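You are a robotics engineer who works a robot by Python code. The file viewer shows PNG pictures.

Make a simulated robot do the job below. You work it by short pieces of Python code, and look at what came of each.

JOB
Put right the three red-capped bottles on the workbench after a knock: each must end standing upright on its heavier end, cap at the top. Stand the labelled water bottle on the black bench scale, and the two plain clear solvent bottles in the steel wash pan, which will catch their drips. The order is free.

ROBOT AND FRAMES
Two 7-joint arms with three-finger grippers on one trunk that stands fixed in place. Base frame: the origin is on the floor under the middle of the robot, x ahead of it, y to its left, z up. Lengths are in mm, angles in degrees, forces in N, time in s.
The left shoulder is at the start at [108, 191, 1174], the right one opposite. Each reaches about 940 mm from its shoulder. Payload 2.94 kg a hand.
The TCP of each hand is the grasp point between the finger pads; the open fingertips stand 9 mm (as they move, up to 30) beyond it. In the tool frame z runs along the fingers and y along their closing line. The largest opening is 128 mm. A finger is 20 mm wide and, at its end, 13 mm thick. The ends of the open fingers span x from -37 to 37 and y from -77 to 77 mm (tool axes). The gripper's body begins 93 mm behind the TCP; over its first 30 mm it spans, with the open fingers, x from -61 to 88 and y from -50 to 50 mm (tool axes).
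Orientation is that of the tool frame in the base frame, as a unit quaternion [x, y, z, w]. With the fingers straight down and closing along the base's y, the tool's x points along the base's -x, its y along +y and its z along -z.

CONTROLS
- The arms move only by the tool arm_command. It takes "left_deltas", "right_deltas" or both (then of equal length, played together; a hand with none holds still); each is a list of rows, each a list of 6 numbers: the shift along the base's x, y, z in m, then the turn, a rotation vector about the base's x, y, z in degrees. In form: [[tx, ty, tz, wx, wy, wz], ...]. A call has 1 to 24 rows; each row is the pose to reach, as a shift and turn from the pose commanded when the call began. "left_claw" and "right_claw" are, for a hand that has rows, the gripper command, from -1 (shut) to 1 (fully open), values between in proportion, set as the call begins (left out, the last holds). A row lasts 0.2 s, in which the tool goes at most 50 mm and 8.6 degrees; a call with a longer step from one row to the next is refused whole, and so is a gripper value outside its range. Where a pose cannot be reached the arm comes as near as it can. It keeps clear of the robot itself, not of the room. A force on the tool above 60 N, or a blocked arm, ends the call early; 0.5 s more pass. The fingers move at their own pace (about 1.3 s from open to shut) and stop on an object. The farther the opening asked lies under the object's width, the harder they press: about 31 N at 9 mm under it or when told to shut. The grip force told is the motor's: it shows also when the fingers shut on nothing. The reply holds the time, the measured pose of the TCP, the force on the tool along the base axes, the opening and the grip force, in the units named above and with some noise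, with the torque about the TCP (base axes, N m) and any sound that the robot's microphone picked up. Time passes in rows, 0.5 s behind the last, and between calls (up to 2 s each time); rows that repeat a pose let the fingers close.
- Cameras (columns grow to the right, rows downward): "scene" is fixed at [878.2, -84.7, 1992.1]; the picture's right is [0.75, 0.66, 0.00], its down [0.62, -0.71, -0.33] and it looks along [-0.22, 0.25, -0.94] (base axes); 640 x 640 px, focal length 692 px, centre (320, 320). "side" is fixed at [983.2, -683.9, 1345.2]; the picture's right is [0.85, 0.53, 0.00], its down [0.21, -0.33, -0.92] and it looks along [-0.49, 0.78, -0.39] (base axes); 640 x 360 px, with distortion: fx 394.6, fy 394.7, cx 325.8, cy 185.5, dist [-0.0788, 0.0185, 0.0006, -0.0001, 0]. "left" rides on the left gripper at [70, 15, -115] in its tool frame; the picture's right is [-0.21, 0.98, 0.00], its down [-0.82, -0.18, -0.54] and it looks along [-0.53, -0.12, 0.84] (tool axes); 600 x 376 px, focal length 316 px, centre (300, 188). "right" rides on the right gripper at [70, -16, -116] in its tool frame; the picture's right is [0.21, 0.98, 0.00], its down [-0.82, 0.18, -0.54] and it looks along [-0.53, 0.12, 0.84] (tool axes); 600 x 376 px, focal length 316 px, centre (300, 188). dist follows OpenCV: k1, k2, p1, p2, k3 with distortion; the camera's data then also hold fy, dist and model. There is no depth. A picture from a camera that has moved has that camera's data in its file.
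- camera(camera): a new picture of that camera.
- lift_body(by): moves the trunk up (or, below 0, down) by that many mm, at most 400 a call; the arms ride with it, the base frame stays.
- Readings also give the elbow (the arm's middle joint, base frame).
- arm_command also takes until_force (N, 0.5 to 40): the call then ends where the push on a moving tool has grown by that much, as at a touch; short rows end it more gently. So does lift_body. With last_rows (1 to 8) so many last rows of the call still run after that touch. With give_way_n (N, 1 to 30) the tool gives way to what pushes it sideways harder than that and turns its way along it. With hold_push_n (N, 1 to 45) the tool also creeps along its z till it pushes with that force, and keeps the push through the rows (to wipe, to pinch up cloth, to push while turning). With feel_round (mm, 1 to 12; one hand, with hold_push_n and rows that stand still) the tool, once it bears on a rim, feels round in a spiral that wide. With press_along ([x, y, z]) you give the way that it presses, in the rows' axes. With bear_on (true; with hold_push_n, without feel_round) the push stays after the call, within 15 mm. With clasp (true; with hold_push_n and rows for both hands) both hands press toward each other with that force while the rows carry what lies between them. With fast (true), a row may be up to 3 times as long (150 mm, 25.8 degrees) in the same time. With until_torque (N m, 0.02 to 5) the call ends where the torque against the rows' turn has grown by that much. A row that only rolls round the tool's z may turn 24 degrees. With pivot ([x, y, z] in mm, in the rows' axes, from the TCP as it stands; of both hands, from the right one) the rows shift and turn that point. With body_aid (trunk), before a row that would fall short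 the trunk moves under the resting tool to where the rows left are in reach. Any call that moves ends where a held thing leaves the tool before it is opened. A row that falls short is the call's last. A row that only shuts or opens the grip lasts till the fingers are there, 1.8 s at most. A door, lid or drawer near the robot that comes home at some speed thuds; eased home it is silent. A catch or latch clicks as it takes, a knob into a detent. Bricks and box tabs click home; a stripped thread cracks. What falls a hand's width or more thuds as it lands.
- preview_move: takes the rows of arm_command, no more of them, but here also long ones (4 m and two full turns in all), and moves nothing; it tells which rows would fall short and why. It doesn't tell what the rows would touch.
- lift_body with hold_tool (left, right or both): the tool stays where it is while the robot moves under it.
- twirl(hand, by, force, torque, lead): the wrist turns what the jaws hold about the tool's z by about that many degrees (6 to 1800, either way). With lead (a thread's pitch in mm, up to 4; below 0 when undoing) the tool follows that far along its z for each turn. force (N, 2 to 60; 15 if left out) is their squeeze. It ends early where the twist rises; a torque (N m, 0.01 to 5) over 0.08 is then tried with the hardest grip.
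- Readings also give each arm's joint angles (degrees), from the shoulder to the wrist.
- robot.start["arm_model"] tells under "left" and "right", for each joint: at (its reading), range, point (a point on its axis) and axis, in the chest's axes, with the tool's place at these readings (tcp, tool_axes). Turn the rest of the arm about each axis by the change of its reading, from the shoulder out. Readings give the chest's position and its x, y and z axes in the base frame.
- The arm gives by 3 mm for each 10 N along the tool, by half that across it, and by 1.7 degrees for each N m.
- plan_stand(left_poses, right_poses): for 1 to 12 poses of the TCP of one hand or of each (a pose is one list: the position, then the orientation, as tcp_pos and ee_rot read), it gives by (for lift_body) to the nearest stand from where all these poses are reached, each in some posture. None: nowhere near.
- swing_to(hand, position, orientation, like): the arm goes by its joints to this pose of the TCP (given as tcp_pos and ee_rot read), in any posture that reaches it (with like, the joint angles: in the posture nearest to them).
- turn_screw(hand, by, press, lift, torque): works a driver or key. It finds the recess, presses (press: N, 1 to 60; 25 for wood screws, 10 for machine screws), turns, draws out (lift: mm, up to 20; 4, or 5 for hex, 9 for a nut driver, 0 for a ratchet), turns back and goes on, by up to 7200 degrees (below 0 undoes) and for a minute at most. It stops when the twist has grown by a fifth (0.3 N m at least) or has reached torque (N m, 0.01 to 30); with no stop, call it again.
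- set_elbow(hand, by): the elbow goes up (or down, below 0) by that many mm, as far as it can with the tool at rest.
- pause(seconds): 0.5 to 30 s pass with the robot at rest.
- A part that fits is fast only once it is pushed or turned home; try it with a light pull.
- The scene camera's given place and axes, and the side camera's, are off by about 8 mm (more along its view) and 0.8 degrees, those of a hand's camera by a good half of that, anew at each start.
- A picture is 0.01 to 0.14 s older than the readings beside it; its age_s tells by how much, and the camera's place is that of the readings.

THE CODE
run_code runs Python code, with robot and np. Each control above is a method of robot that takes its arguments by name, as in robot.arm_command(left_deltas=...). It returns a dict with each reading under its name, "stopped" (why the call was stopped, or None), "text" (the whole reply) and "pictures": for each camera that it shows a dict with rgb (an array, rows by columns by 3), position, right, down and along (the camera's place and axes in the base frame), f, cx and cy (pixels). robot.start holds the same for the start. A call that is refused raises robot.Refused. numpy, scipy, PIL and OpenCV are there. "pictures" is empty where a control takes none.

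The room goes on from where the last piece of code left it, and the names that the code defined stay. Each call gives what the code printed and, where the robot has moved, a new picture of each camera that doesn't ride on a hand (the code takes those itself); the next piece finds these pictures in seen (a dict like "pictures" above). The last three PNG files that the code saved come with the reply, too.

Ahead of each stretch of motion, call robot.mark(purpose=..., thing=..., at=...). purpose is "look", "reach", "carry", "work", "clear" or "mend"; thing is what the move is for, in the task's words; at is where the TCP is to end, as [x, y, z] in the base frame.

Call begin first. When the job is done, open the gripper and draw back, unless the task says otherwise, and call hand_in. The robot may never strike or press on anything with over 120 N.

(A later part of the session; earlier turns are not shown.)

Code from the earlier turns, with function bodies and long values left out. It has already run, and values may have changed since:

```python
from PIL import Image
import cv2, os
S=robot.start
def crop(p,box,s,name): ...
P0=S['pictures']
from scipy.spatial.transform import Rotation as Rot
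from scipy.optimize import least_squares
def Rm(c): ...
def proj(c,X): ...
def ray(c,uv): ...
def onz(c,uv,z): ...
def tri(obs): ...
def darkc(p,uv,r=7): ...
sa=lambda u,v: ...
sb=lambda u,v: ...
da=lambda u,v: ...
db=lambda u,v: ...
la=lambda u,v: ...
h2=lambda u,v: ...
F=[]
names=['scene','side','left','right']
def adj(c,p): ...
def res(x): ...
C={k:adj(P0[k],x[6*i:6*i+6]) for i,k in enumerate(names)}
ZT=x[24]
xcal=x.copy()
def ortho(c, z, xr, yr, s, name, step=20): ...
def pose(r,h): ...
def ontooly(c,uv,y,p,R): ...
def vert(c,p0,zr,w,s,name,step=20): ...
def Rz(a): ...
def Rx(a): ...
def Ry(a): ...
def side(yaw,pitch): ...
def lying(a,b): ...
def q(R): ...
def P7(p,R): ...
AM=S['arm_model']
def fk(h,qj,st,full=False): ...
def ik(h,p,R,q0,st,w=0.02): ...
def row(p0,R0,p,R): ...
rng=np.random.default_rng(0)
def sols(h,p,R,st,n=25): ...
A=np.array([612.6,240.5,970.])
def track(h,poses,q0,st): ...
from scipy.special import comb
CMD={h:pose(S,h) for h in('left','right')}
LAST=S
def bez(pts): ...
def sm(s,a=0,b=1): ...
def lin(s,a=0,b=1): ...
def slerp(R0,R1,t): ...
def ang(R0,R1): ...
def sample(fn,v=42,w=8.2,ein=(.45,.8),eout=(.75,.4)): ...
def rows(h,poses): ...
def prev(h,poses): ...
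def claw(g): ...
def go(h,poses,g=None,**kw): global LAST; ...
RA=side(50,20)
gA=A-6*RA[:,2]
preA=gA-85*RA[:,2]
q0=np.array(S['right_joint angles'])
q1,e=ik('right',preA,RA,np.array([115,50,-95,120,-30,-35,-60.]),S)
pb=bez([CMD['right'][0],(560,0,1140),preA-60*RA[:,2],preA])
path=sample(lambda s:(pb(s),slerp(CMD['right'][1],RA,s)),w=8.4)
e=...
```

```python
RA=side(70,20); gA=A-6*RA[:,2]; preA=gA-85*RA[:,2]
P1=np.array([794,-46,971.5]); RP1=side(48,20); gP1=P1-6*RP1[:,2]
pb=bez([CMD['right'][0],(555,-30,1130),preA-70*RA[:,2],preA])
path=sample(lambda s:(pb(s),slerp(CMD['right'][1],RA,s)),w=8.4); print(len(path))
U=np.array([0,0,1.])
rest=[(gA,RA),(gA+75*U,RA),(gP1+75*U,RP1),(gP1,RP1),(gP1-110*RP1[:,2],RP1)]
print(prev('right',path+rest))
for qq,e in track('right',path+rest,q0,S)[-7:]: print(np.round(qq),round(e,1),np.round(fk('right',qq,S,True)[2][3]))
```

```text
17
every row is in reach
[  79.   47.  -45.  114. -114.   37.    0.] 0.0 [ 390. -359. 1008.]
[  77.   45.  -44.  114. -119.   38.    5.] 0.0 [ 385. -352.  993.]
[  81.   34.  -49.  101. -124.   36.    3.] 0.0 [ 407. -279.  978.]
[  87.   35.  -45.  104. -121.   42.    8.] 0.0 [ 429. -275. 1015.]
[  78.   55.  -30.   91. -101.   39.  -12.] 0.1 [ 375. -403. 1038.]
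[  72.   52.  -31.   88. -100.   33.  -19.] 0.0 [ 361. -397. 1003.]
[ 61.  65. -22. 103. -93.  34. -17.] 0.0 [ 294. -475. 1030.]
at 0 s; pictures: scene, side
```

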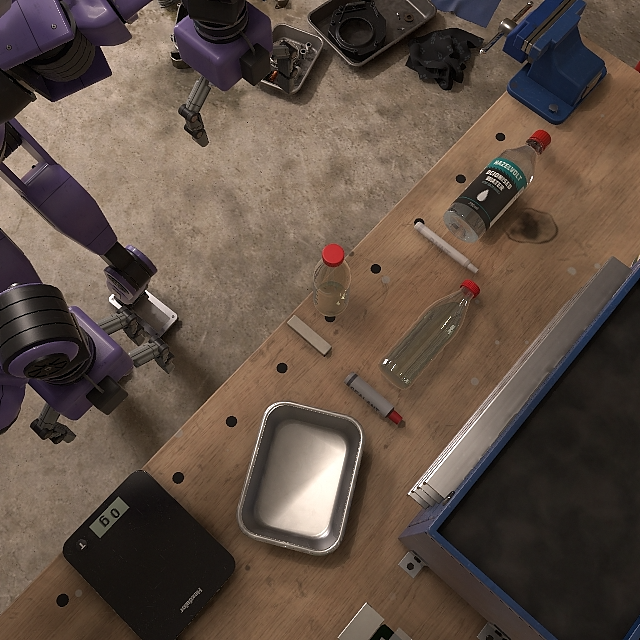

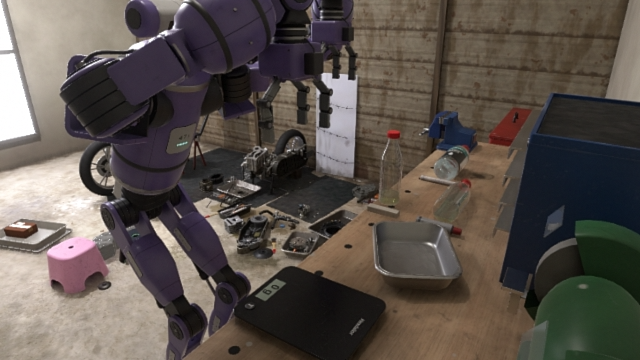

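```python
L=lambda v:[float(a) for a in v]
robot.mark(purpose='reach',thing='standing plain clear solvent bottle',at=L(gA))
r=go('right',path,g=100)
def cam(k):
    r=robot.camera(camera=k); c=r['pictures'][k]; i=names.index(k); d=xcal[6*i:6*i+6].copy()
    if k in('left','right'):
        T=Rm(c).T@Rm(P0[k]); d=np.r_[T@d[:3],T@d[3:]]
    o=adj(c,d); o['raw']=c; return o
def overlay(c,pts,name,s=2,lines=(),box=None):
    im=cv2.resize(np.asarray(c['rgb']).astype(np.uint8),None,fx=s,fy=s,interpolation=cv2.INTER_CUBIC)
    im=(255*(im/255.)**.75).astype(np.uint8)
    for ln in lines:
        uv=proj(c,np.array(ln))*s; cv2.polylines(im,[np.round(uv*16).astype(np.int32)],False,(0,255,255),1,cv2.LINE_AA,4)
    for p in pts:
        if (np.array(p)-c['position'])@c['along']>20:
            u,v=proj(c,p)*s; cv2.drawMarker(im,(int(u),int(v)),(0,255,0),0,8,1)
    if box: im=im[box[1]*s:box[3]*s,box[0]*s:box[2]*s]
    Image.fromarray(im).save(name)
def circ(c,r,ax=(0,0,1)):
    ax=np.array(ax,float); e=np.cross(ax,(1,0,0)); e/=np.linalg.norm(e); f=np.cross(ax,e); t=np.linspace(0,2*np.pi,40)[:,None]
    return np.array(c)+r*(np.cos(t)*e+np.sin(t)*f)
def holes(): return [(xcal[26]+xcal[28]*i,xcal[27]+xcal[29]*i,xcal[24]) for i in range(10)]
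c1=cam('right')
overlay(c1,holes(),'a.png',lines=[circ((612.6,240.5,z),28.5) for z in(885,970)])
```

```text
t: 3.8
right_tcp_pos: [584.5, 159.3, 1002.3]
right_ee_rot: [0.671, 0.47, 0.471, -0.328]
right_force: [-0.3, 0.6, 0.3]
right_ft_torque: [0.03, 0.02, 0.01]
right_finger_gap: 100.1
right_grip_force: 0.1
right_joint angles: [85.5, 51.2, -56.0, 113.9, -121.0, 28.4, 14.1]
right_elbow: [401.3, -367.5, 1047.9]
right joints allow a turn about the tool's z of: [210.0, -30.0]
trunk travel left (down, up): [-380.0, 167.0]
chest position: [61.3, 1.1, 1170.5]
chest axes: [[0.8637, 0.0, -0.504], [0.0, 1.0, 0.0], [0.504, 0.0, 0.8637]]
err [ 1.15 -0.84  1.18] [-0.02 -0.15 -0.08]
at 4 s; pictures: scene, side, a.png
```

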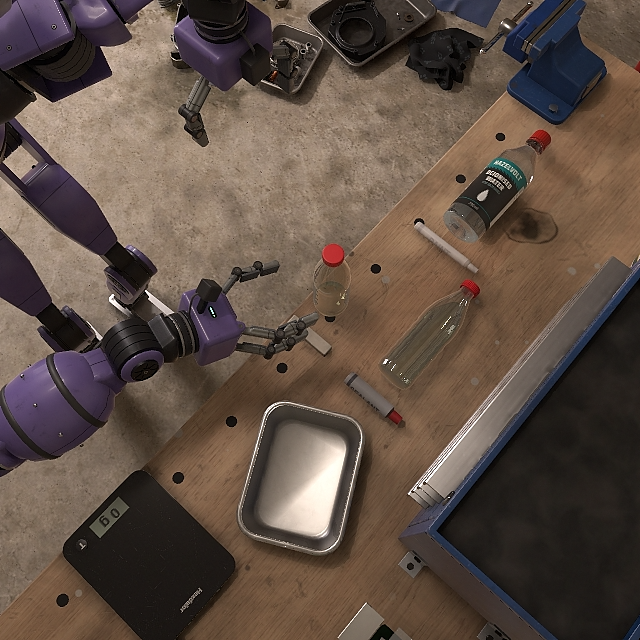

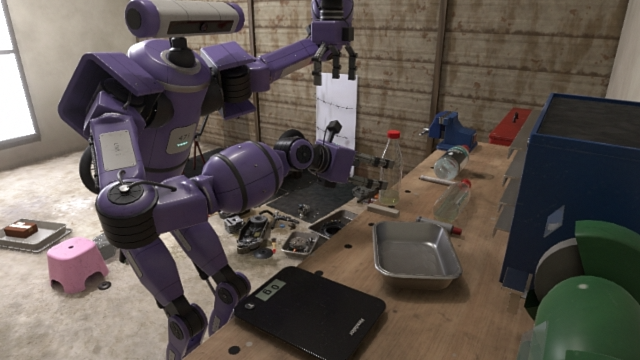

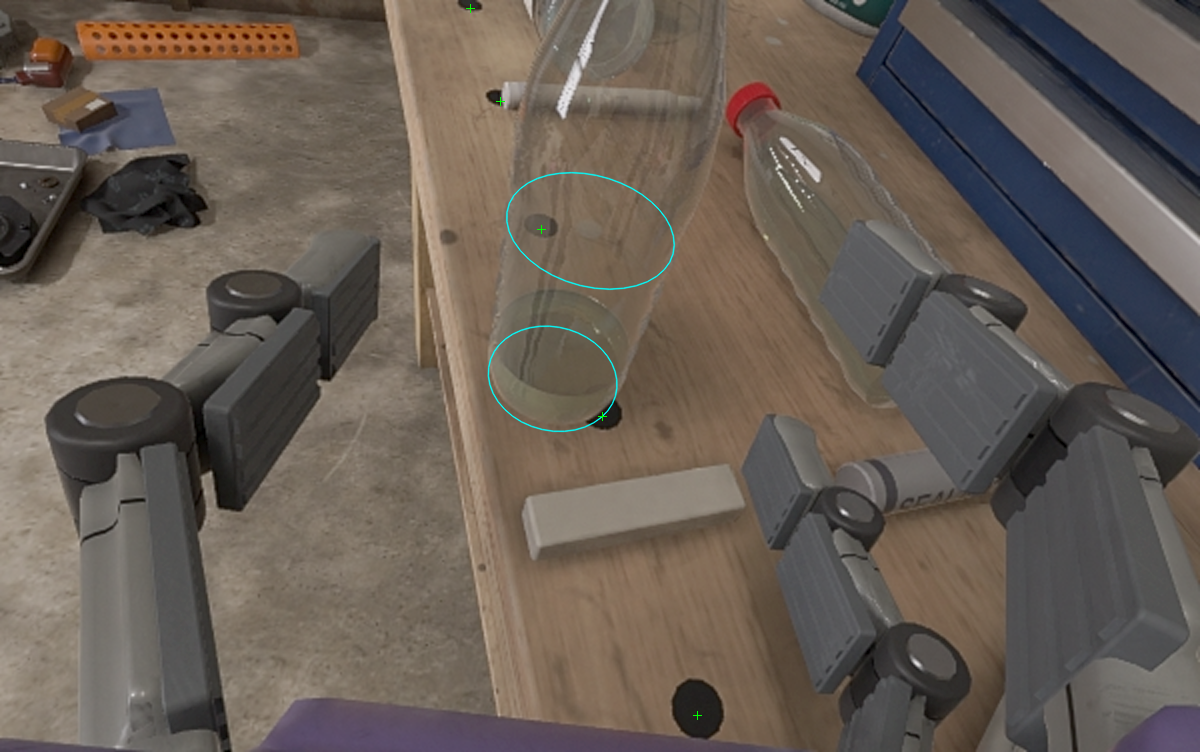

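```python
V={k:(k,P0[k]) for k in names}
Fd={f[0]:f for f in F}
def addview(nm,k,c,obs):
    V[nm]=(k,c['raw'])
    for f,uv in obs.items(): Fd[f][2][nm]=uv
def vcam(x,k,c):
    i=names.index(k); d=x[6*i:6*i+6]; T=Rm(c).T@Rm(P0[k]); return adj(c,np.r_[T@d[:3],T@d[3:]])
def BA():
    global xcal,C,ZT
    nx=30+3*len(F); hv=[n for n in V if V[n][0] in('left','right')]
    def res(x):
        cams={n:vcam(x,*V[n]) for n in V}; r=[]
        for j,n in enumerate(hv):
            d=x[nx+6*j:nx+6*j+6]; cams[n]=adj(cams[n],d); r+=list(d/np.array([.4]*3+[.1]*3))
        zt,zd,hx,hy,dx,dy=x[24:30]; X=x[30:nx].reshape(-1,3)
        for i,k in enumerate(names):
            s=1 if i<2 else .55
            r+=list(Rm(P0[k])@x[6*i:6*i+3]/(np.array([4,4,7])*s))+list(x[6*i+3:6*i+6]/(.46*s))
        for f,p in zip(F,X):
            for k,uv in f[2].items(): r+=list((proj(cams[k],p)-uv)/(0.35 if f[1]=='hole' else .7))
            if f[1] in('hole','tab'): r.append((p[2]-zt)/.2)
            if f[1]=='disp': r.append((p[2]-zd)/.2)
            if f[1]=='hole': r+=[(p[0]-hx-dx*f[3])/.2,(p[1]-hy-dy*f[3])/.2]
        return np.array(r)
    sol=least_squares(res,np.r_[xcal[:nx],np.zeros(6*len(hv))],max_nfev=15); xcal=sol.x[:nx]
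    print('cost',sol.cost,'dof',len(sol.fun)-len(sol.x),'max',abs(sol.fun).max()); print(xcal[:24].reshape(4,6)); print(xcal[24:30],np.sqrt(np.diag(np.linalg.inv(sol.jac.T@sol.jac)))[24:30])
    C={k:vcam(xcal,*V[k]) for k in V}; ZT=xcal[24]
    return {f[0]:p for f,p in zip(F,xcal[30:].reshape(-1,3))}
addview('r1','right',c1,{'h4':h2(697.5,708),'h6':h2(540,226),'s5':h2(448,237),'blk2':h2(525,497),'blk3':h2(745,503),'blk4':h2(729,464),'capB':h2(753,110)})
X=BA(); print(X['cap'],X['capB'])
overlay(C['r1'],holes(),'a.png',s=4,lines=[circ((X['cap'][0],X['cap'][1],z),29) for z in(890,940,970,1000)],box=(200,0,420,260))
```

```text
cost 15.586251603289735 dof 99 max 1.7733403140016644
[[-1.82  1.58 -0.71 -0.25 -0.28  0.36]
 [ 3.11 -4.69  2.98  0.27 -0.02  0.05]
 [ 0.33  0.37  2.04 -0.08 -0.05 -0.08]
 [ 1.17  1.18 -0.8   0.45  0.22  0.09]]
[ 881.55  899.92  628.71 -379.54    0.26  119.92] [2.19 2.29 1.77 1.75 0.27 0.44]
[ 612.53  241.36 1080.89] [779.11 406.26 913.54]
at 4 s; pictures: a.png
```

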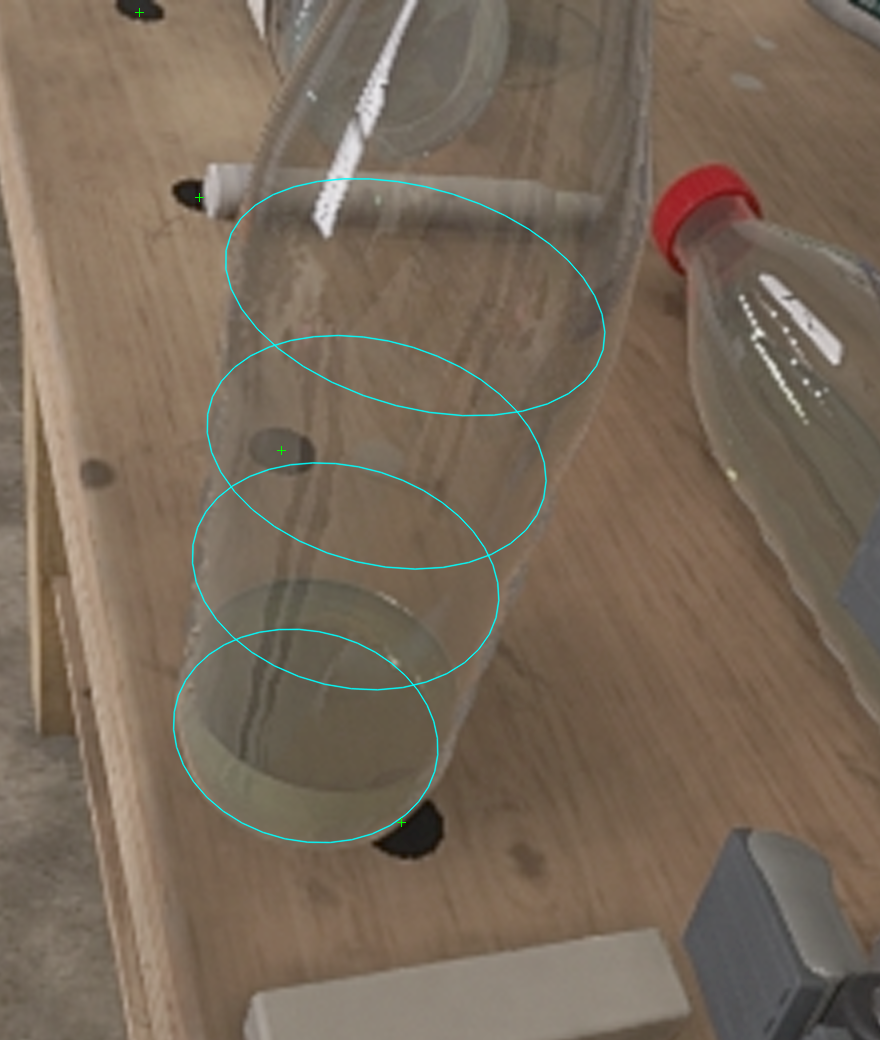

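```python
A=np.array([613.2,241.4,969.5]); gA=A-6*RA[:,2]
def line(h,p1,R1=None,**k):
    p0,R0=CMD[h]; R1=R0 if R1 is None else R1
    return sample(lambda s:(p0+(np.array(p1)-p0)*s,slerp(R0,R1,s)),**k)
r=go('right',line('right',gA,v=26),g=84)
r=go('right',[(gA,RA)],g=48)
c2=cam('right'); overlay(c2,holes(),'a.png',lines=[circ((614,241,z),29) for z in(890,)])
```

```text
t: 5.2
right_tcp_pos: [610.7, 236.2, 971.8]
right_ee_rot: [0.67, 0.471, 0.47, -0.33]
right_force: [-0.1, 0.1, 0.9]
right_ft_torque: [-0.01, -0.03, 0.03]
right_finger_gap: 84.0
right_grip_force: 0.1
right_joint angles: [88.6, 38.4, -59.3, 100.7, -124.8, 27.5, 12.9]
right_elbow: [427.7, -294.6, 1026.8]
right joints allow a turn about the tool's z of: [210.0, -10.0]
trunk travel left (down, up): [-380.0, 167.0]
chest position: [60.4, 0.5, 1171.3]
chest axes: [[0.8636, -0.0001, -0.5042], [0.0, 1.0, -0.0001], [0.5042, 0.0001, 0.8636]]
err [-0.57  0.1   0.25] [ 0.06 -0.06  0.19]
t: 5.9
right_tcp_pos: [612.0, 236.5, 971.7]
right_ee_rot: [0.67, 0.471, 0.47, -0.329]
right_force: [-0.3, -0.3, -0.1]
right_mean force: [0.11, -0.29, -0.24]
right_ft_torque: [-0.02, 0.04, -0.01]
right_finger_gap: 57.1
right_grip_force: 26.1
right_joint angles: [88.6, 38.5, -59.3, 100.7, -124.7, 27.5, 12.8]
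right_elbow: [425.7, -295.7, 1027.0]
right joints allow a turn about the tool's z of: [210.0, -10.0]
trunk travel left (down, up): [-380.0, 167.0]
chest position: [60.3, 0.4, 1171.3]
chest axes: [[0.8636, 0.0, -0.5042], [0.0, 1.0, 0.0], [0.5042, 0.0, 0.8636]]
err [0.73 0.4  0.15] [-0.01 -0.11  0.14]
at 6 s; pictures: scene, side, a.png
```

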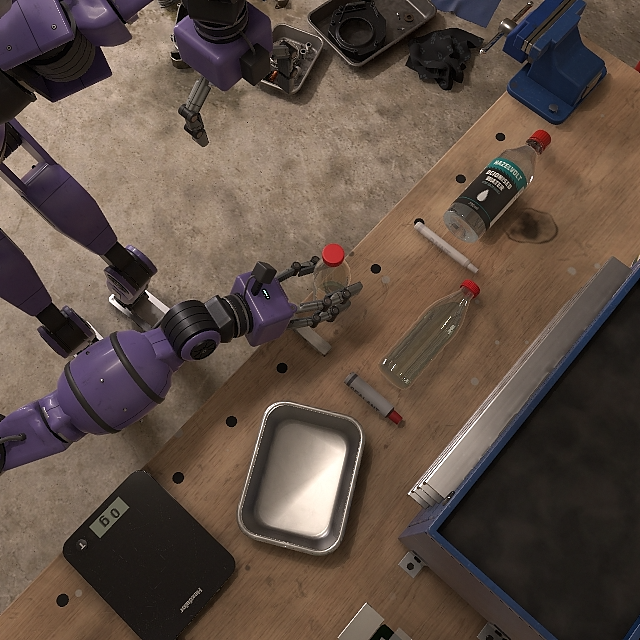

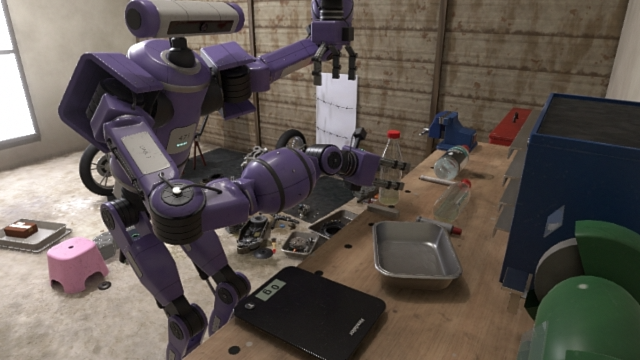

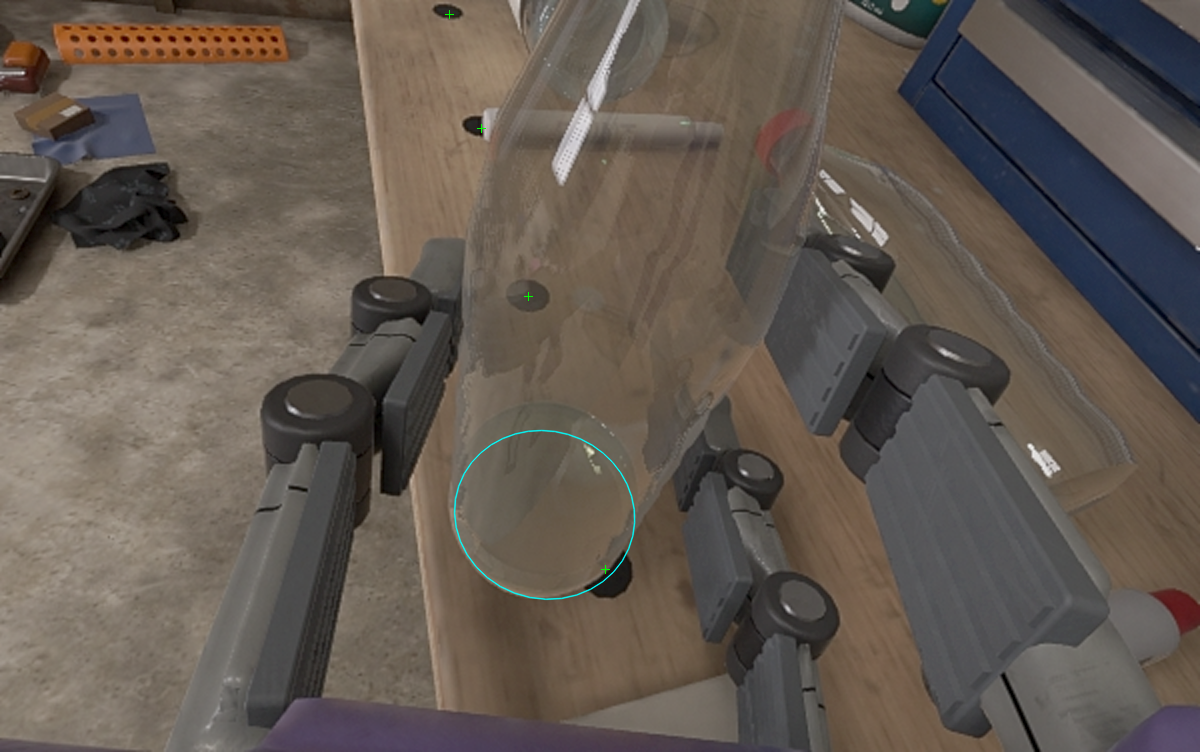

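```python
PC=np.array([775.6,-10.7,0]); pu=np.array([.473,-.881,0]); pv=np.array([.881,.473,0])
P1=PC+39*pu+U*A[2]; gP1=P1-6*RP1[:,2]
pb=bez([gA,gA+75*U,gA+95*U,gP1+110*U,gP1+90*U,gP1+14*U])
path=sample(lambda s:(pb(s),slerp(RA,RP1,sm(s,.15,.85))),v=36,ein=(.3,.6,.85),eout=(.8,.6,.35))
for p,R in path:
    b=p+6*R[:,2]; print(np.round(b),'base over bench',round(b[2]-A[2]),'u,v',round((b-PC)@pu),round((b-PC)@pv))
t=prev('right',path); print(t)
if t.startswith('every'):
    robot.mark(purpose='carry',thing='plain clear solvent bottle to the steel wash pan',at=L(gP1+2*U))
    r=go('right',path)
    c3=cam('right'); overlay(c3,holes(),'a.png',lines=[circ((P1[0],P1[1],z),29) for z in(904,)]+[[PC+a*80*pu+b*58*pv+883*U for a,b in((1,1),(1,-1),(-1,-1),(-1,1),(1,1))]])
```

```text
[613. 241. 980.] base over bench 10 u,v -299 -24
[ 615.  239. 1000.] base over bench 31 u,v -296 -24
[ 623.  226. 1025.] base over bench 55 u,v -281 -23
[ 639.  200. 1041.] base over bench 71 u,v -251 -20
[ 657.  172. 1050.] base over bench 80 u,v -217 -18
[ 675.  143. 1055.] base over bench 86 u,v -183 -16
[ 694.  114. 1059.] base over bench 89 u,v -149 -13
[ 712.   85. 1060.] base over bench 91 u,v -114 -11
[ 731.   56. 1060.] base over bench 91 u,v -80 -8
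[ 749.   26. 1058.] base over bench 88 u,v -45 -6
[ 767.   -3. 1052.] base over bench 82 u,v -11 -3
[ 784.  -29. 1038.] base over bench 69 u,v 20 -1
[ 793.  -43. 1016.] base over bench 47 u,v 36 0
[794. -45. 996.] base over bench 26 u,v 39 0
[794. -45. 984.] base over bench 14 u,v 39 0
every row is in reach
t: 9.4
right_tcp_pos: [791.2, -51.1, 985.0]
right_ee_rot: [0.748, 0.332, 0.525, -0.232]
right_force: [0.4, -0.8, -0.1]
right_ft_torque: [0.0, -0.02, 0.0]
right_finger_gap: 57.1
right_grip_force: 25.9
right_joint angles: [80.8, 59.7, -47.0, 88.3, -93.6, 23.0, -14.4]
right_elbow: [374.9, -419.2, 1062.9]
right joints allow a turn about the tool's z of: [190.0, -150.0]
trunk travel left (down, up): [-380.0, 167.0]
chest position: [60.5, 0.4, 1171.0]
chest axes: [[0.8634, 0.0, -0.5046], [0.0, 1.0, 0.0], [0.5046, 0.0, 0.8634]]
err [ 0.93 -1.85 -0.55] [ 0.01 -0.12 -0.19]
at 9 s; pictures: scene, side, a.png
```

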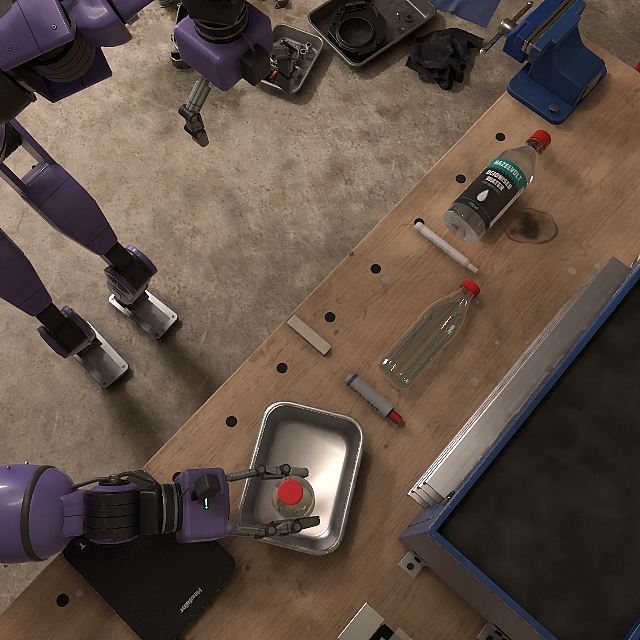

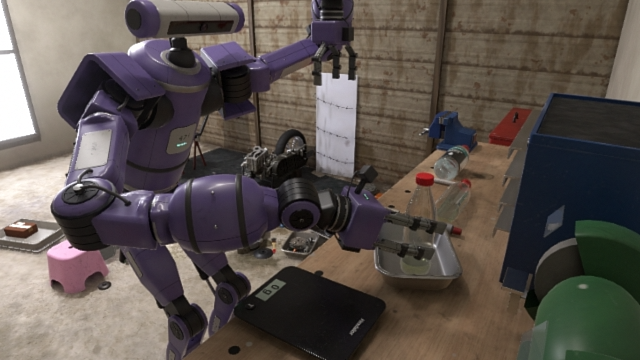

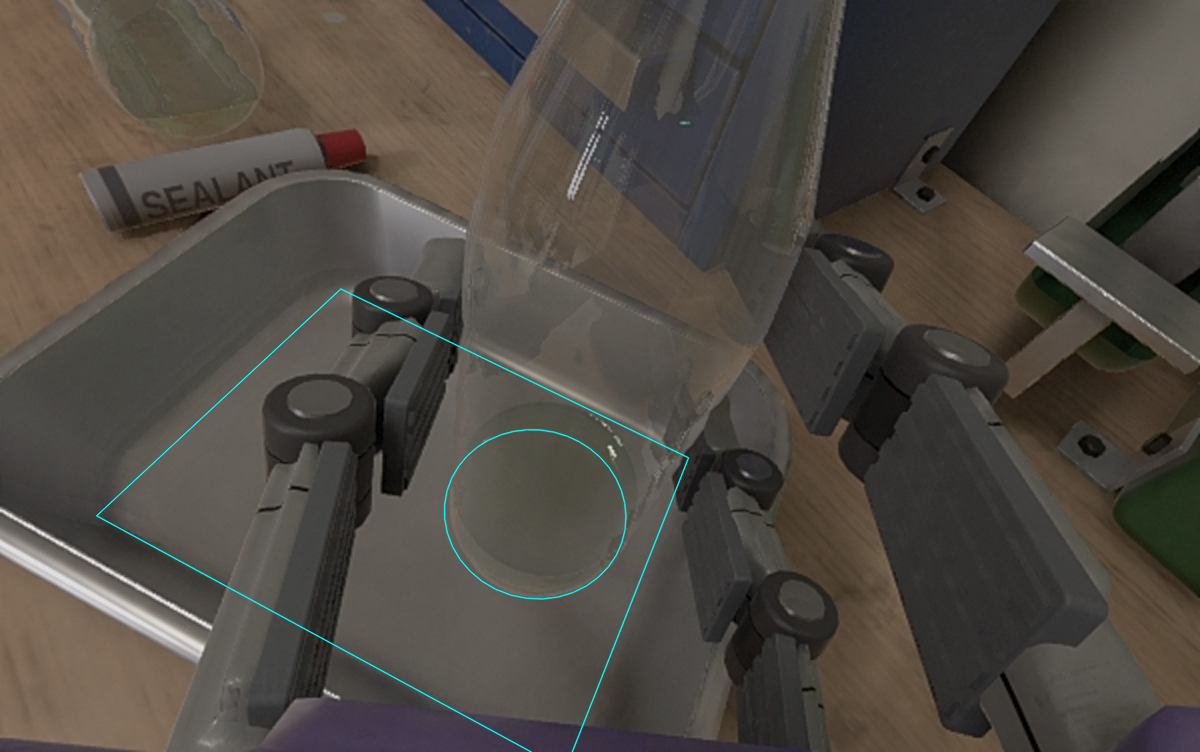

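```python
p0=CMD['right'][0]
r=go('right',[(p0-d*U,RP1) for d in(3.5,7,9.5,11,12.2,13.4,14.6,15.8,17)],until_force=3)
```

```text
t: 11.1
right_tcp_pos: [791.9, -49.5, 975.4]
right_ee_rot: [0.748, 0.333, 0.526, -0.232]
right_force: [-0.5, 0.3, 0.1]
right_ft_torque: [-0.03, -0.01, 0.02]
right_finger_gap: 57.1
right_grip_force: 24.8
right_joint angles: [80.1, 59.2, -47.1, 88.0, -93.5, 22.4, -15.4]
right_elbow: [371.5, -420.7, 1056.7]
right joints allow a turn about the tool's z of: [190.0, -150.0]
trunk travel left (down, up): [-379.0, 168.0]
chest position: [60.3, 0.4, 1171.0]
chest axes: [[0.8635, 0.0, -0.5044], [0.0, 1.0, 0.0], [0.5044, 0.0, 0.8635]]
stopped in row 6 (right hand): the force on the tool changed by as much as was asked; the commanded pose now lies on the row's line, as far along as the tool got
err [ 1.63 -0.25  6.85] [-0.01 -0.24 -0.13]
at 11 s; pictures: scene, side
```

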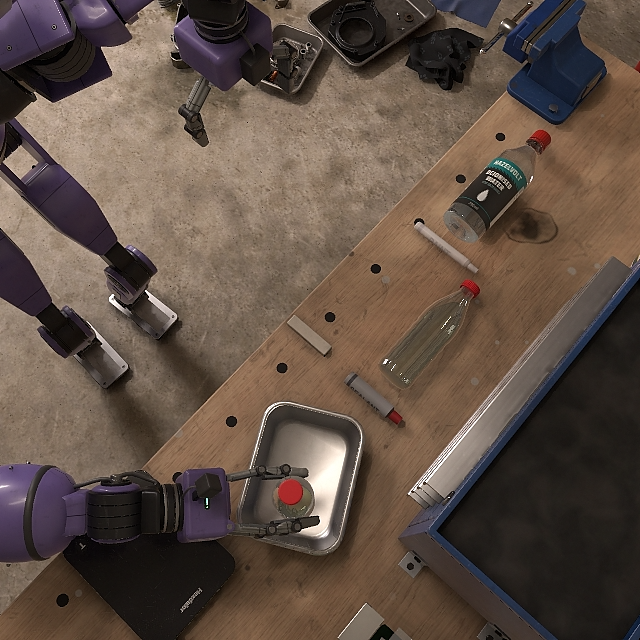

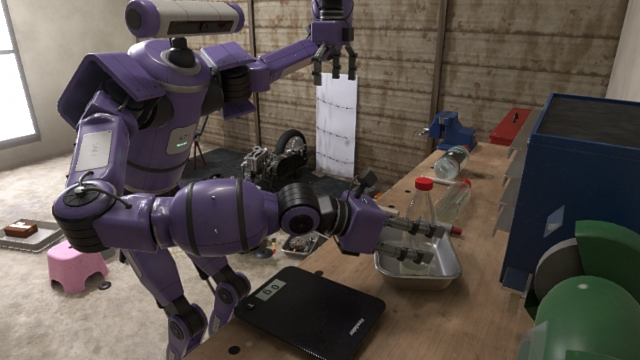

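```python
CMD['right']=(np.array([gP1[0],gP1[1],975.2]),RP1)
p0=CMD['right'][0]
park=np.array([540,-400,1085.]); Rpark=side(32,20)
pb=bez([p0,p0-90*RP1[:,2],p0-200*RP1[:,2],park])
path=sample(lambda s:(pb(s),slerp(RP1,Rpark,sm(s,.3,1))),v=42,ein=(.3,.55,.8),eout=(.75,.4))
print(len(path),prev('right',path))
robot.mark(purpose='clear',thing='plain clear solvent bottle in the steel wash pan',at=L(park))
r=go('right',[(p0,RP1)],g=88)
c4=cam('right'); overlay(c4,holes(),'a.png',lines=[circ((P1[0]+1,P1[1]-1,z),29) for z in(893,)])
```

```text
13 every row is in reach
t: 12.1
right_tcp_pos: [791.9, -49.6, 975.3]
right_ee_rot: [0.748, 0.332, 0.526, -0.232]
right_force: [0.4, 0.3, -0.3]
right_mean force: [0.08, -0.05, 0.31]
right_ft_torque: [0.0, -0.02, -0.02]
right_finger_gap: 88.3
right_grip_force: 0.0
right_joint angles: [80.1, 59.2, -47.1, 88.0, -93.5, 22.4, -15.3]
right_elbow: [371.5, -420.7, 1056.7]
right joints allow a turn about the tool's z of: [190.0, -150.0]
trunk travel left (down, up): [-379.0, 168.0]
chest position: [60.3, 0.4, 1171.0]
chest axes: [[0.8635, 0.0, -0.5044], [0.0, 1.0, 0.0], [0.5044, 0.0, 0.8635]]
err [ 1.63 -0.35  0.1 ] [ 0.05 -0.21 -0.22]
at 12 s; pictures: scene, side, a.png
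```

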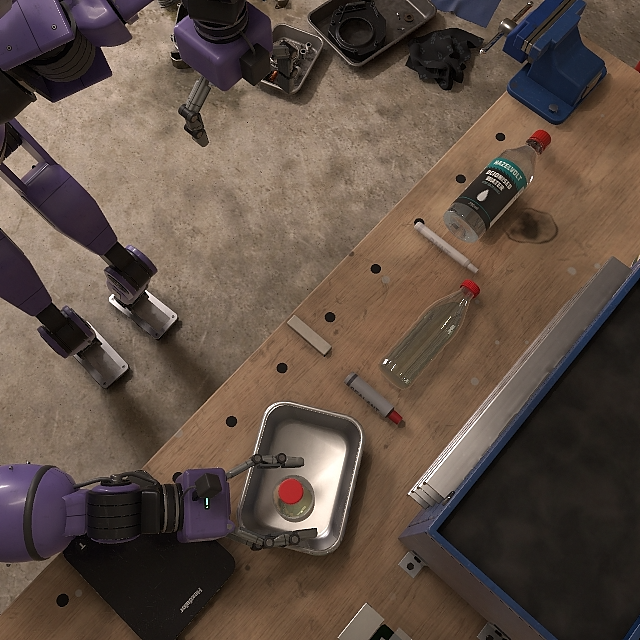

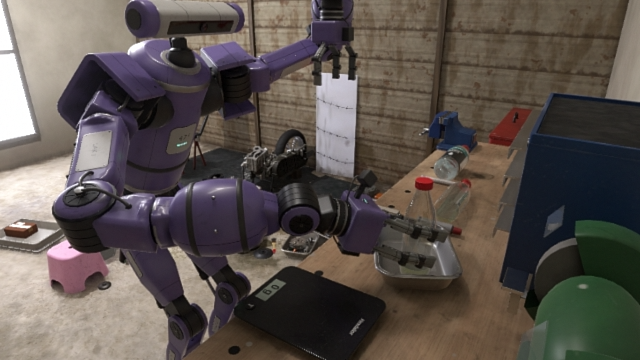

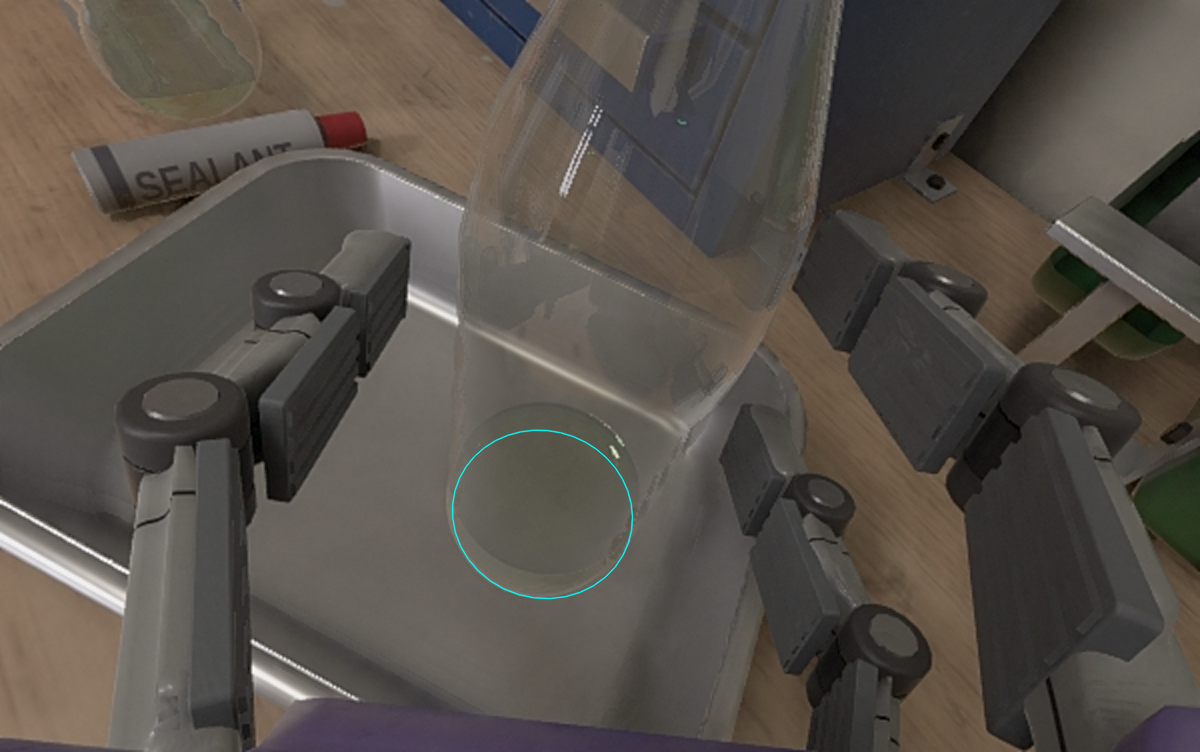

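```python
r=go('right',path)
def fixed(k): return cam(k)
cs,cd=cam('scene'),cam('side')
ortho(cs,920,(590,820),(420,760),4,'a.png')
ql=np.array(LAST['left_joint angles']); print(ql,LAST['left_tcp_pos'])
RW=lying(3,17); Wc=np.array([697.6,577,920.]); gW=Wc-7*RW[:,2]; preW=gW-110*RW[:,2]
q1,e=ik('left',preW,RW,np.array([100,85,-60,65,-70,90,80.]),LAST); print(q1,e,fk('left',q1,LAST,True)[2][3])
for s in np.linspace(0,1,9):
    p,R=fk('left',ql+(q1-ql)*s,LAST); print(np.round(p),R[:,2],R[:,0])
print(ik('left',gW,RW,q1,LAST))
```

```text
t: 15.9
right_tcp_pos: [540.0, -401.5, 1086.1]
right_ee_rot: [0.787, 0.227, 0.551, -0.158]
right_force: [0.1, -0.6, 0.4]
right_ft_torque: [0.02, -0.03, 0.01]
right_finger_gap: 87.9
right_grip_force: 0.1
right_joint angles: [-12.9, 74.8, 50.1, 116.0, -61.3, 36.2, -35.8]
right_elbow: [19.0, -556.8, 1108.4]
right joints allow a turn about the tool's z of: [270.0, -140.0]
trunk travel left (down, up): [-379.0, 168.0]
chest position: [60.5, 0.5, 1171.0]
chest axes: [[0.8634, -0.0002, -0.5045], [0.0001, 1.0, -0.0001], [0.5045, 0.0001, 0.8634]]
err [ 0.  -1.5  1.1] [-0.09 -0.02  0.12]
[ 104.6   99.9  -31.3  121.   -55.7  115.3 -120.4] [400.4, 278.1, 1193.2]
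[ 95.97  93.46 -60.88  59.75 -77.58  78.89  80.79] 0.0004489441612611764 [ 268.07  515.71 1224.51]
[ 401.  280. 1193.] [ 0.  0. -1.] [-1. -0. -0.]
[ 446.  285. 1189.] [ 0.   -0.11 -0.99] [-0.84 -0.54  0.05]
[ 492.  299. 1180.] [ 0.03 -0.19 -0.98] [-0.41 -0.9   0.16]
[ 538.  324. 1165.] [ 0.07 -0.25 -0.97] [ 0.16 -0.95  0.26]
[ 580.  359. 1144.] [ 0.12 -0.27 -0.95] [ 0.68 -0.68  0.28]
[ 615.  403. 1119.] [ 0.18 -0.26 -0.95] [ 0.96 -0.17  0.22]
[ 642.  456. 1090.] [ 0.23 -0.22 -0.95] [0.91 0.4  0.12]
[ 659.  517. 1060.] [ 0.27 -0.15 -0.95] [0.55 0.83 0.02]
[ 663.  583. 1032.] [ 0.29 -0.05 -0.95] [ 0.02  1.   -0.05]
(array([ 89.02,  85.13, -62.55,  53.16, -77.15,  69.06,  78.24]), np.float64(0.0013096532916292171))
at 16 s; pictures: scene, side, a.png
```

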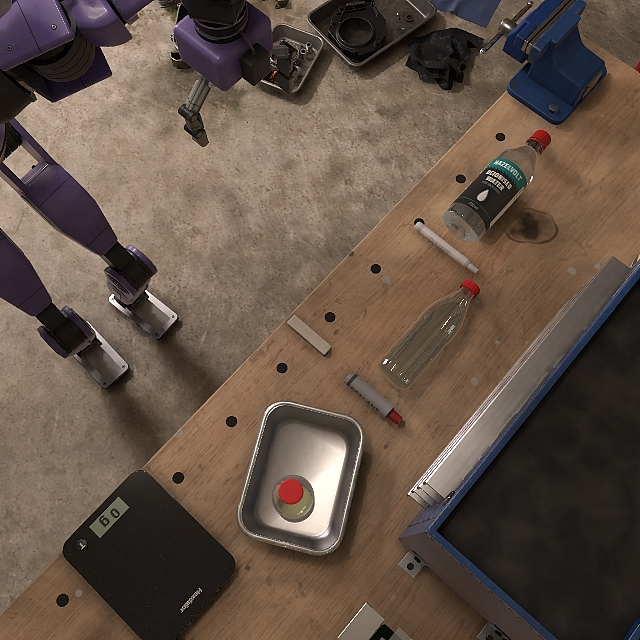

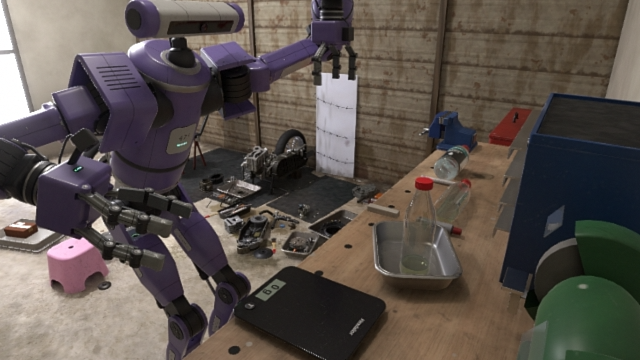

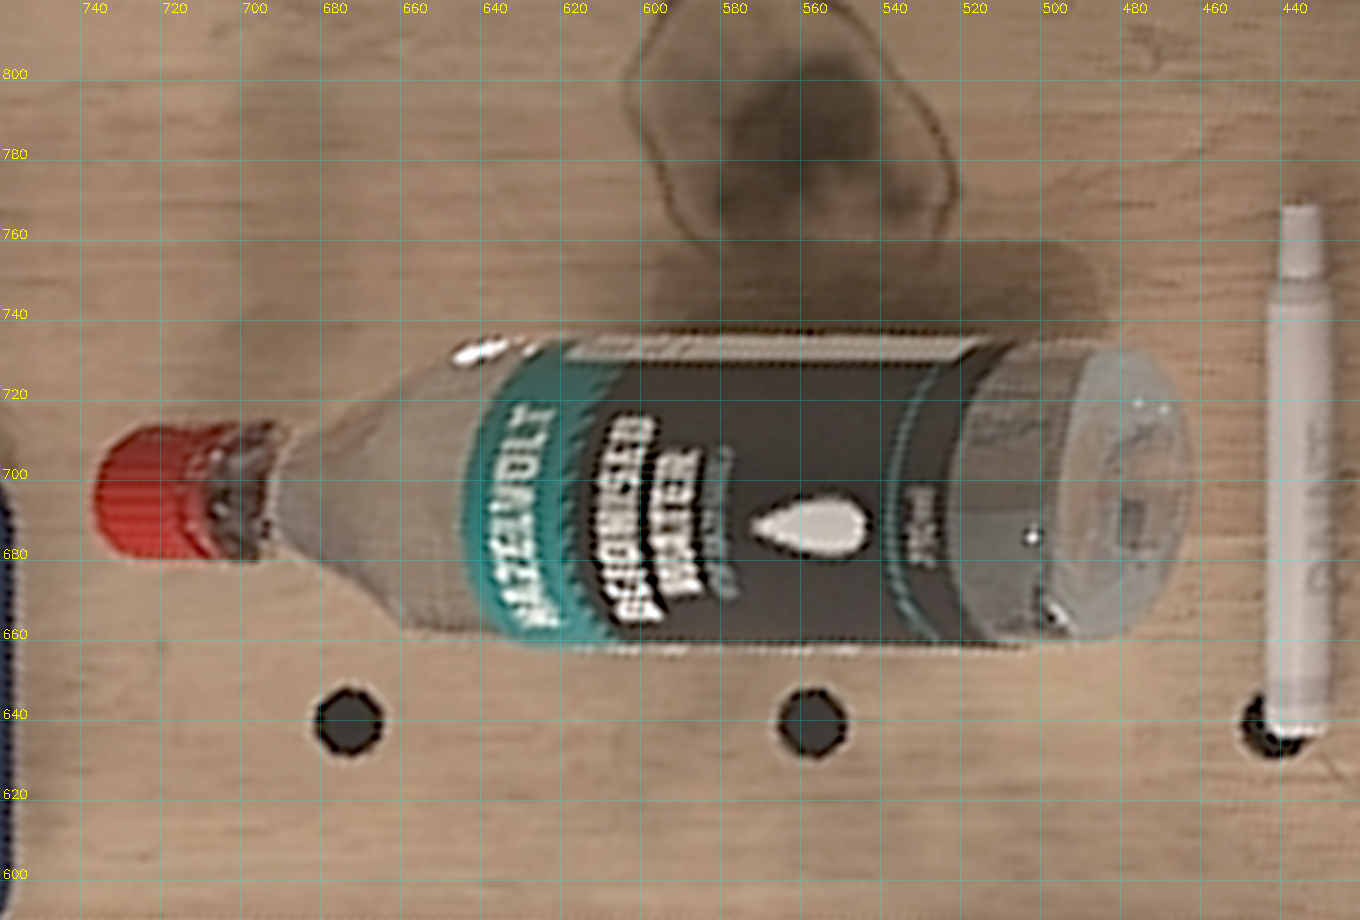

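```python
def reachW(RW,preW):
    p0,R0=CMD['left']; T=RW@(Rz(270)@R0).T
    pb=bez([p0,(520,370,1185),preW-90*RW[:,2],preW])
    return lambda s:(pb(s),slerp(np.eye(3),T,sm(s,0,.8))@Rz(270*s)@R0)
for a,b in((3,17),(8,17),(8,20)):
    RW=lying(a,b); gW=Wc-7*RW[:,2]; preW=gW-100*RW[:,2]
    f=reachW(RW,preW); base=[f(s) for s in np.linspace(0,1,7)[1:]]+[(gW,RW)]
    print(a,b,ik('left',gW,RW,q1,LAST)[0],prev('left',base))
    for yaw in(-45,-60,-75):
        RS=side(yaw,a); gS=np.array([695,-250,997.])-7*RS[:,2]
        pb=bez([gW,gW+(-20,0,150),(620,400,1120),(600,-100,1100),gS+110*U,gS])
        seq=[(pb(s),slerp(RW,RS,sm(s,.05,.9))) for s in np.linspace(0,1,15)[1:]]
        print('   ',yaw,prev('left',base+seq))
```

```text
3 17 [ 89.02  85.13 -62.55  53.16 -77.15  69.06  78.24] left hand would fall short: row 5, 6, 7 (row 5: joint 7 at its end (1 is at the shoulder); short by 32.0 mm and 146.0 degrees; another posture of the arm reaches the last pose; with body_aid the robot looks for a place from which the rows are in reach)
    -45 left hand would fall short: row 5, 6, 7, 8, 9, 10, 11, 12, 13, 14, 15, 16, 17, 18, 19, 20, 21 (row 5: joint 7 at its end (1 is at the shoulder); short by 32.0 mm and 146.0 degrees; another posture of the arm reaches the last pose; with body_aid the robot looks for a place from which the rows are in reach)
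    -60 left hand would fall short: row 5, 6, 7, 8, 9, 10, 11, 12, 13, 14, 15, 16 (row 5: joint 7 at its end (1 is at the shoulder); short by 32.0 mm and 146.0 degrees; another posture of the arm reaches the last pose; with body_aid the robot looks for a place from which the rows are in reach)
    -75 left hand would fall short: row 5, 6, 7, 8, 9, 10, 11, 12, 13, 14, 15 (row 5: joint 7 at its end (1 is at the shoulder); short by 32.0 mm and 146.0 degrees; another posture of the arm reaches the last pose; with body_aid the robot looks for a place from which the rows are in reach)
8 17 [ 88.6   83.04 -60.35  46.58 -72.5   72.26  71.79] left hand would fall short: row 5, 6, 7 (row 5: joint 7 at its end (1 is at the shoulder); short by 32.0 mm and 150.0 degrees; another posture of the arm reaches the last pose; with body_aid the robot looks for a place from which the rows are in reach)
    -45 left hand would fall short: row 5, 6, 7, 8, 9, 10, 11, 12, 13, 14, 15, 16, 18 (row 5: joint 7 at its end (1 is at the shoulder); short by 32.0 mm and 150.0 degrees; another posture of the arm reaches the last pose; with body_aid the robot looks for a place from which the rows are in reach)
    -60 left hand would fall short: row 5, 6, 7, 8, 9, 10, 11, 12, 13, 14, 15, 16 (row 5: joint 7 at its end (1 is at the shoulder); short by 32.0 mm and 150.0 degrees; another posture of the arm reaches the last pose; with body_aid the robot looks for a place from which the rows are in reach)
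    -75 left hand would fall short: row 5, 6, 7, 8, 9, 10, 11, 12, 13, 14, 15 (row 5: joint 7 at its end (1 is at the shoulder); short by 32.0 mm and 150.0 degrees; another posture of the arm reaches the last pose; with body_aid the robot looks for a place from which the rows are in reach)
8 20 [ 85.97  85.57 -59.73  51.05 -70.54  67.82  72.45] left hand would fall short: row 5, 6, 7 (row 5: joint 7 at its end (1 is at the shoulder); short by 32.0 mm and 149.0 degrees; another posture of the arm reaches the last pose; with body_aid the robot looks for a place from which the rows are in reach)
    -45 left hand would fall short: row 5, 6, 7, 8, 9, 10, 11, 12, 13, 14, 15, 16 (row 5: joint 7 at its end (1 is at the shoulder); short by 32.0 mm and 149.0 degrees; another posture of the arm reaches the last pose; with body_aid the robot looks for a place from which the rows are in reach)
    -60 left hand would fall short: row 5, 6, 7, 8, 9, 10, 11, 12, 13, 14, 15 (row 5: joint 7 at its end (1 is at the shoulder); short by 32.0 mm and 149.0 degrees; another posture of the arm reaches the last pose; with body_aid the robot looks for a place from which the rows are in reach)
    -75 left hand would fall short: row 5, 6, 7, 8, 9, 10, 11, 12, 13, 14, 15 (row 5: joint 7 at its end (1 is at the shoulder); short by 32.0 mm and 149.0 degrees; another posture of the arm reaches the last pose; with body_aid the robot looks for a place from which the rows are in reach)
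at 16 s; pictures: scene, side
```

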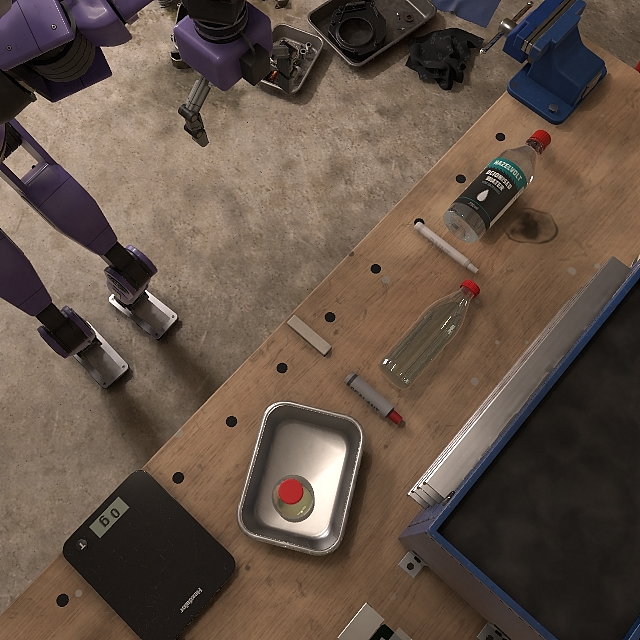

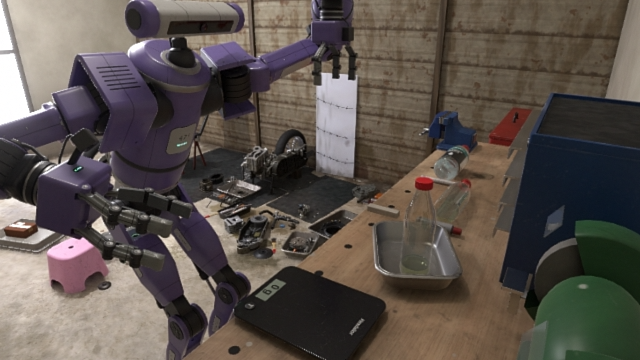

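```python
def rows(h,poses):
    out=[];last=np.zeros(3)
    for p,R in poses:
        r=np.array(row(*CMD[h],p,R)); w=r[3:]; n=np.linalg.norm(w)
        if n>1e-6:
            w2=w*(n-360)/n
            if np.linalg.norm(w2-last)<np.linalg.norm(w-last): r[3:]=w2
        last=r[3:].copy(); out.append(L(r))
    return out
for a,b in((3,17),(8,17),(8,20)):
    RW=lying(a,b); gW=Wc-7*RW[:,2]; preW=gW-100*RW[:,2]
    f=reachW(RW,preW); base=[f(s) for s in np.linspace(0,1,7)[1:]]+[(gW,RW)]
    print(a,b,prev('left',base))
    for yaw in(-45,-60,-75):
        RS=side(yaw,a); gS=np.array([695,-250,997.])-7*RS[:,2]
        pb=bez([gW,gW+(-20,0,150),(620,400,1120),(600,-100,1100),gS+110*U,gS])
        seq=[(pb(s),slerp(RW,RS,sm(s,.05,.9))) for s in np.linspace(0,1,15)[1:]]
        print('   ',yaw,prev('left',base+seq))
```

```text
3 17 every row is in reach
    -45 left hand would fall short: row 16, 17, 18, 19, 20, 21 (row 16: joint 5 at its end (1 is at the shoulder); short by 23.0 mm and 4.0 degrees; another posture of the arm reaches the last pose; with body_aid the robot looks for a place from which the rows are in reach)
    -60 every row is in reach
    -75 every row is in reach
8 17 every row is in reach
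    -45 every row is in reach
    -60 every row is in reach
    -75 every row is in reach
8 20 every row is in reach
    -45 every row is in reach
    -60 every row is in reach
    -75 every row is in reach
at 16 s; pictures: scene, side
```

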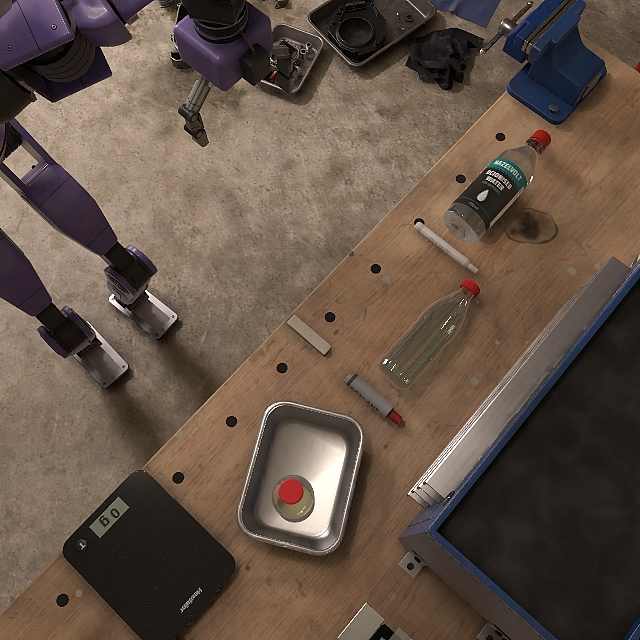

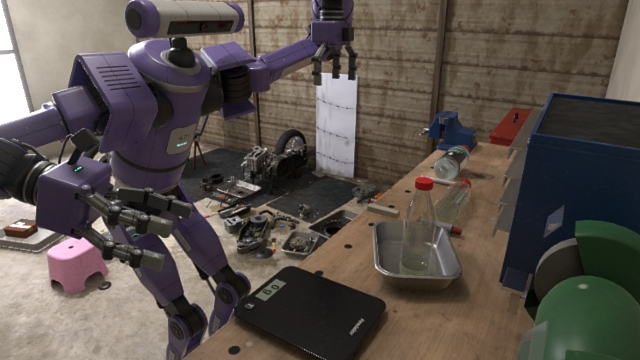

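```python
RW=lying(8,17); gW=Wc-9*RW[:,2]; preW=gW-95*RW[:,2]
path=sample(reachW(RW,preW),v=36,w=15,ein=(.35,.7),eout=(.7,.35)); print(len(path))
t=prev('left',path); print(t)
if t.startswith('every'):
    robot.mark(purpose='reach',thing='labelled water bottle',at=L(gW))
    r=go('left',path,g=110,fast=True)
    c5=cam('left'); overlay(c5,holes(),'a.png',lines=[circ((697.6,y,920),38.3,(0,1,0)) for y in(505,624)])
```

```text
22
every row is in reach
t: 20.8
left_tcp_pos: [667.8, 594.0, 1018.4]
left_ee_rot: [0.704, 0.691, 0.054, 0.154]
left_force: [0.0, 0.3, 0.2]
left_ft_torque: [0.02, 0.0, 0.03]
left_finger_gap: 110.0
left_grip_force: 0.1
left_joint angles: [92.7, 89.4, -55.5, 49.9, -75.0, 81.9, 73.4]
left_elbow: [287.3, 509.6, 1208.4]
left joints allow a turn about the tool's z of: [240.0, -100.0]
trunk travel left (down, up): [-379.0, 168.0]
chest position: [60.5, 0.5, 1171.5]
chest axes: [[0.8636, 0.0, -0.5042], [0.0, 1.0, -0.0001], [0.5042, 0.0001, 0.8636]]
err [ 0.31  2.53 -0.09] [-0.21  0.05  0.09]
at 21 s; pictures: scene, side, a.png
```

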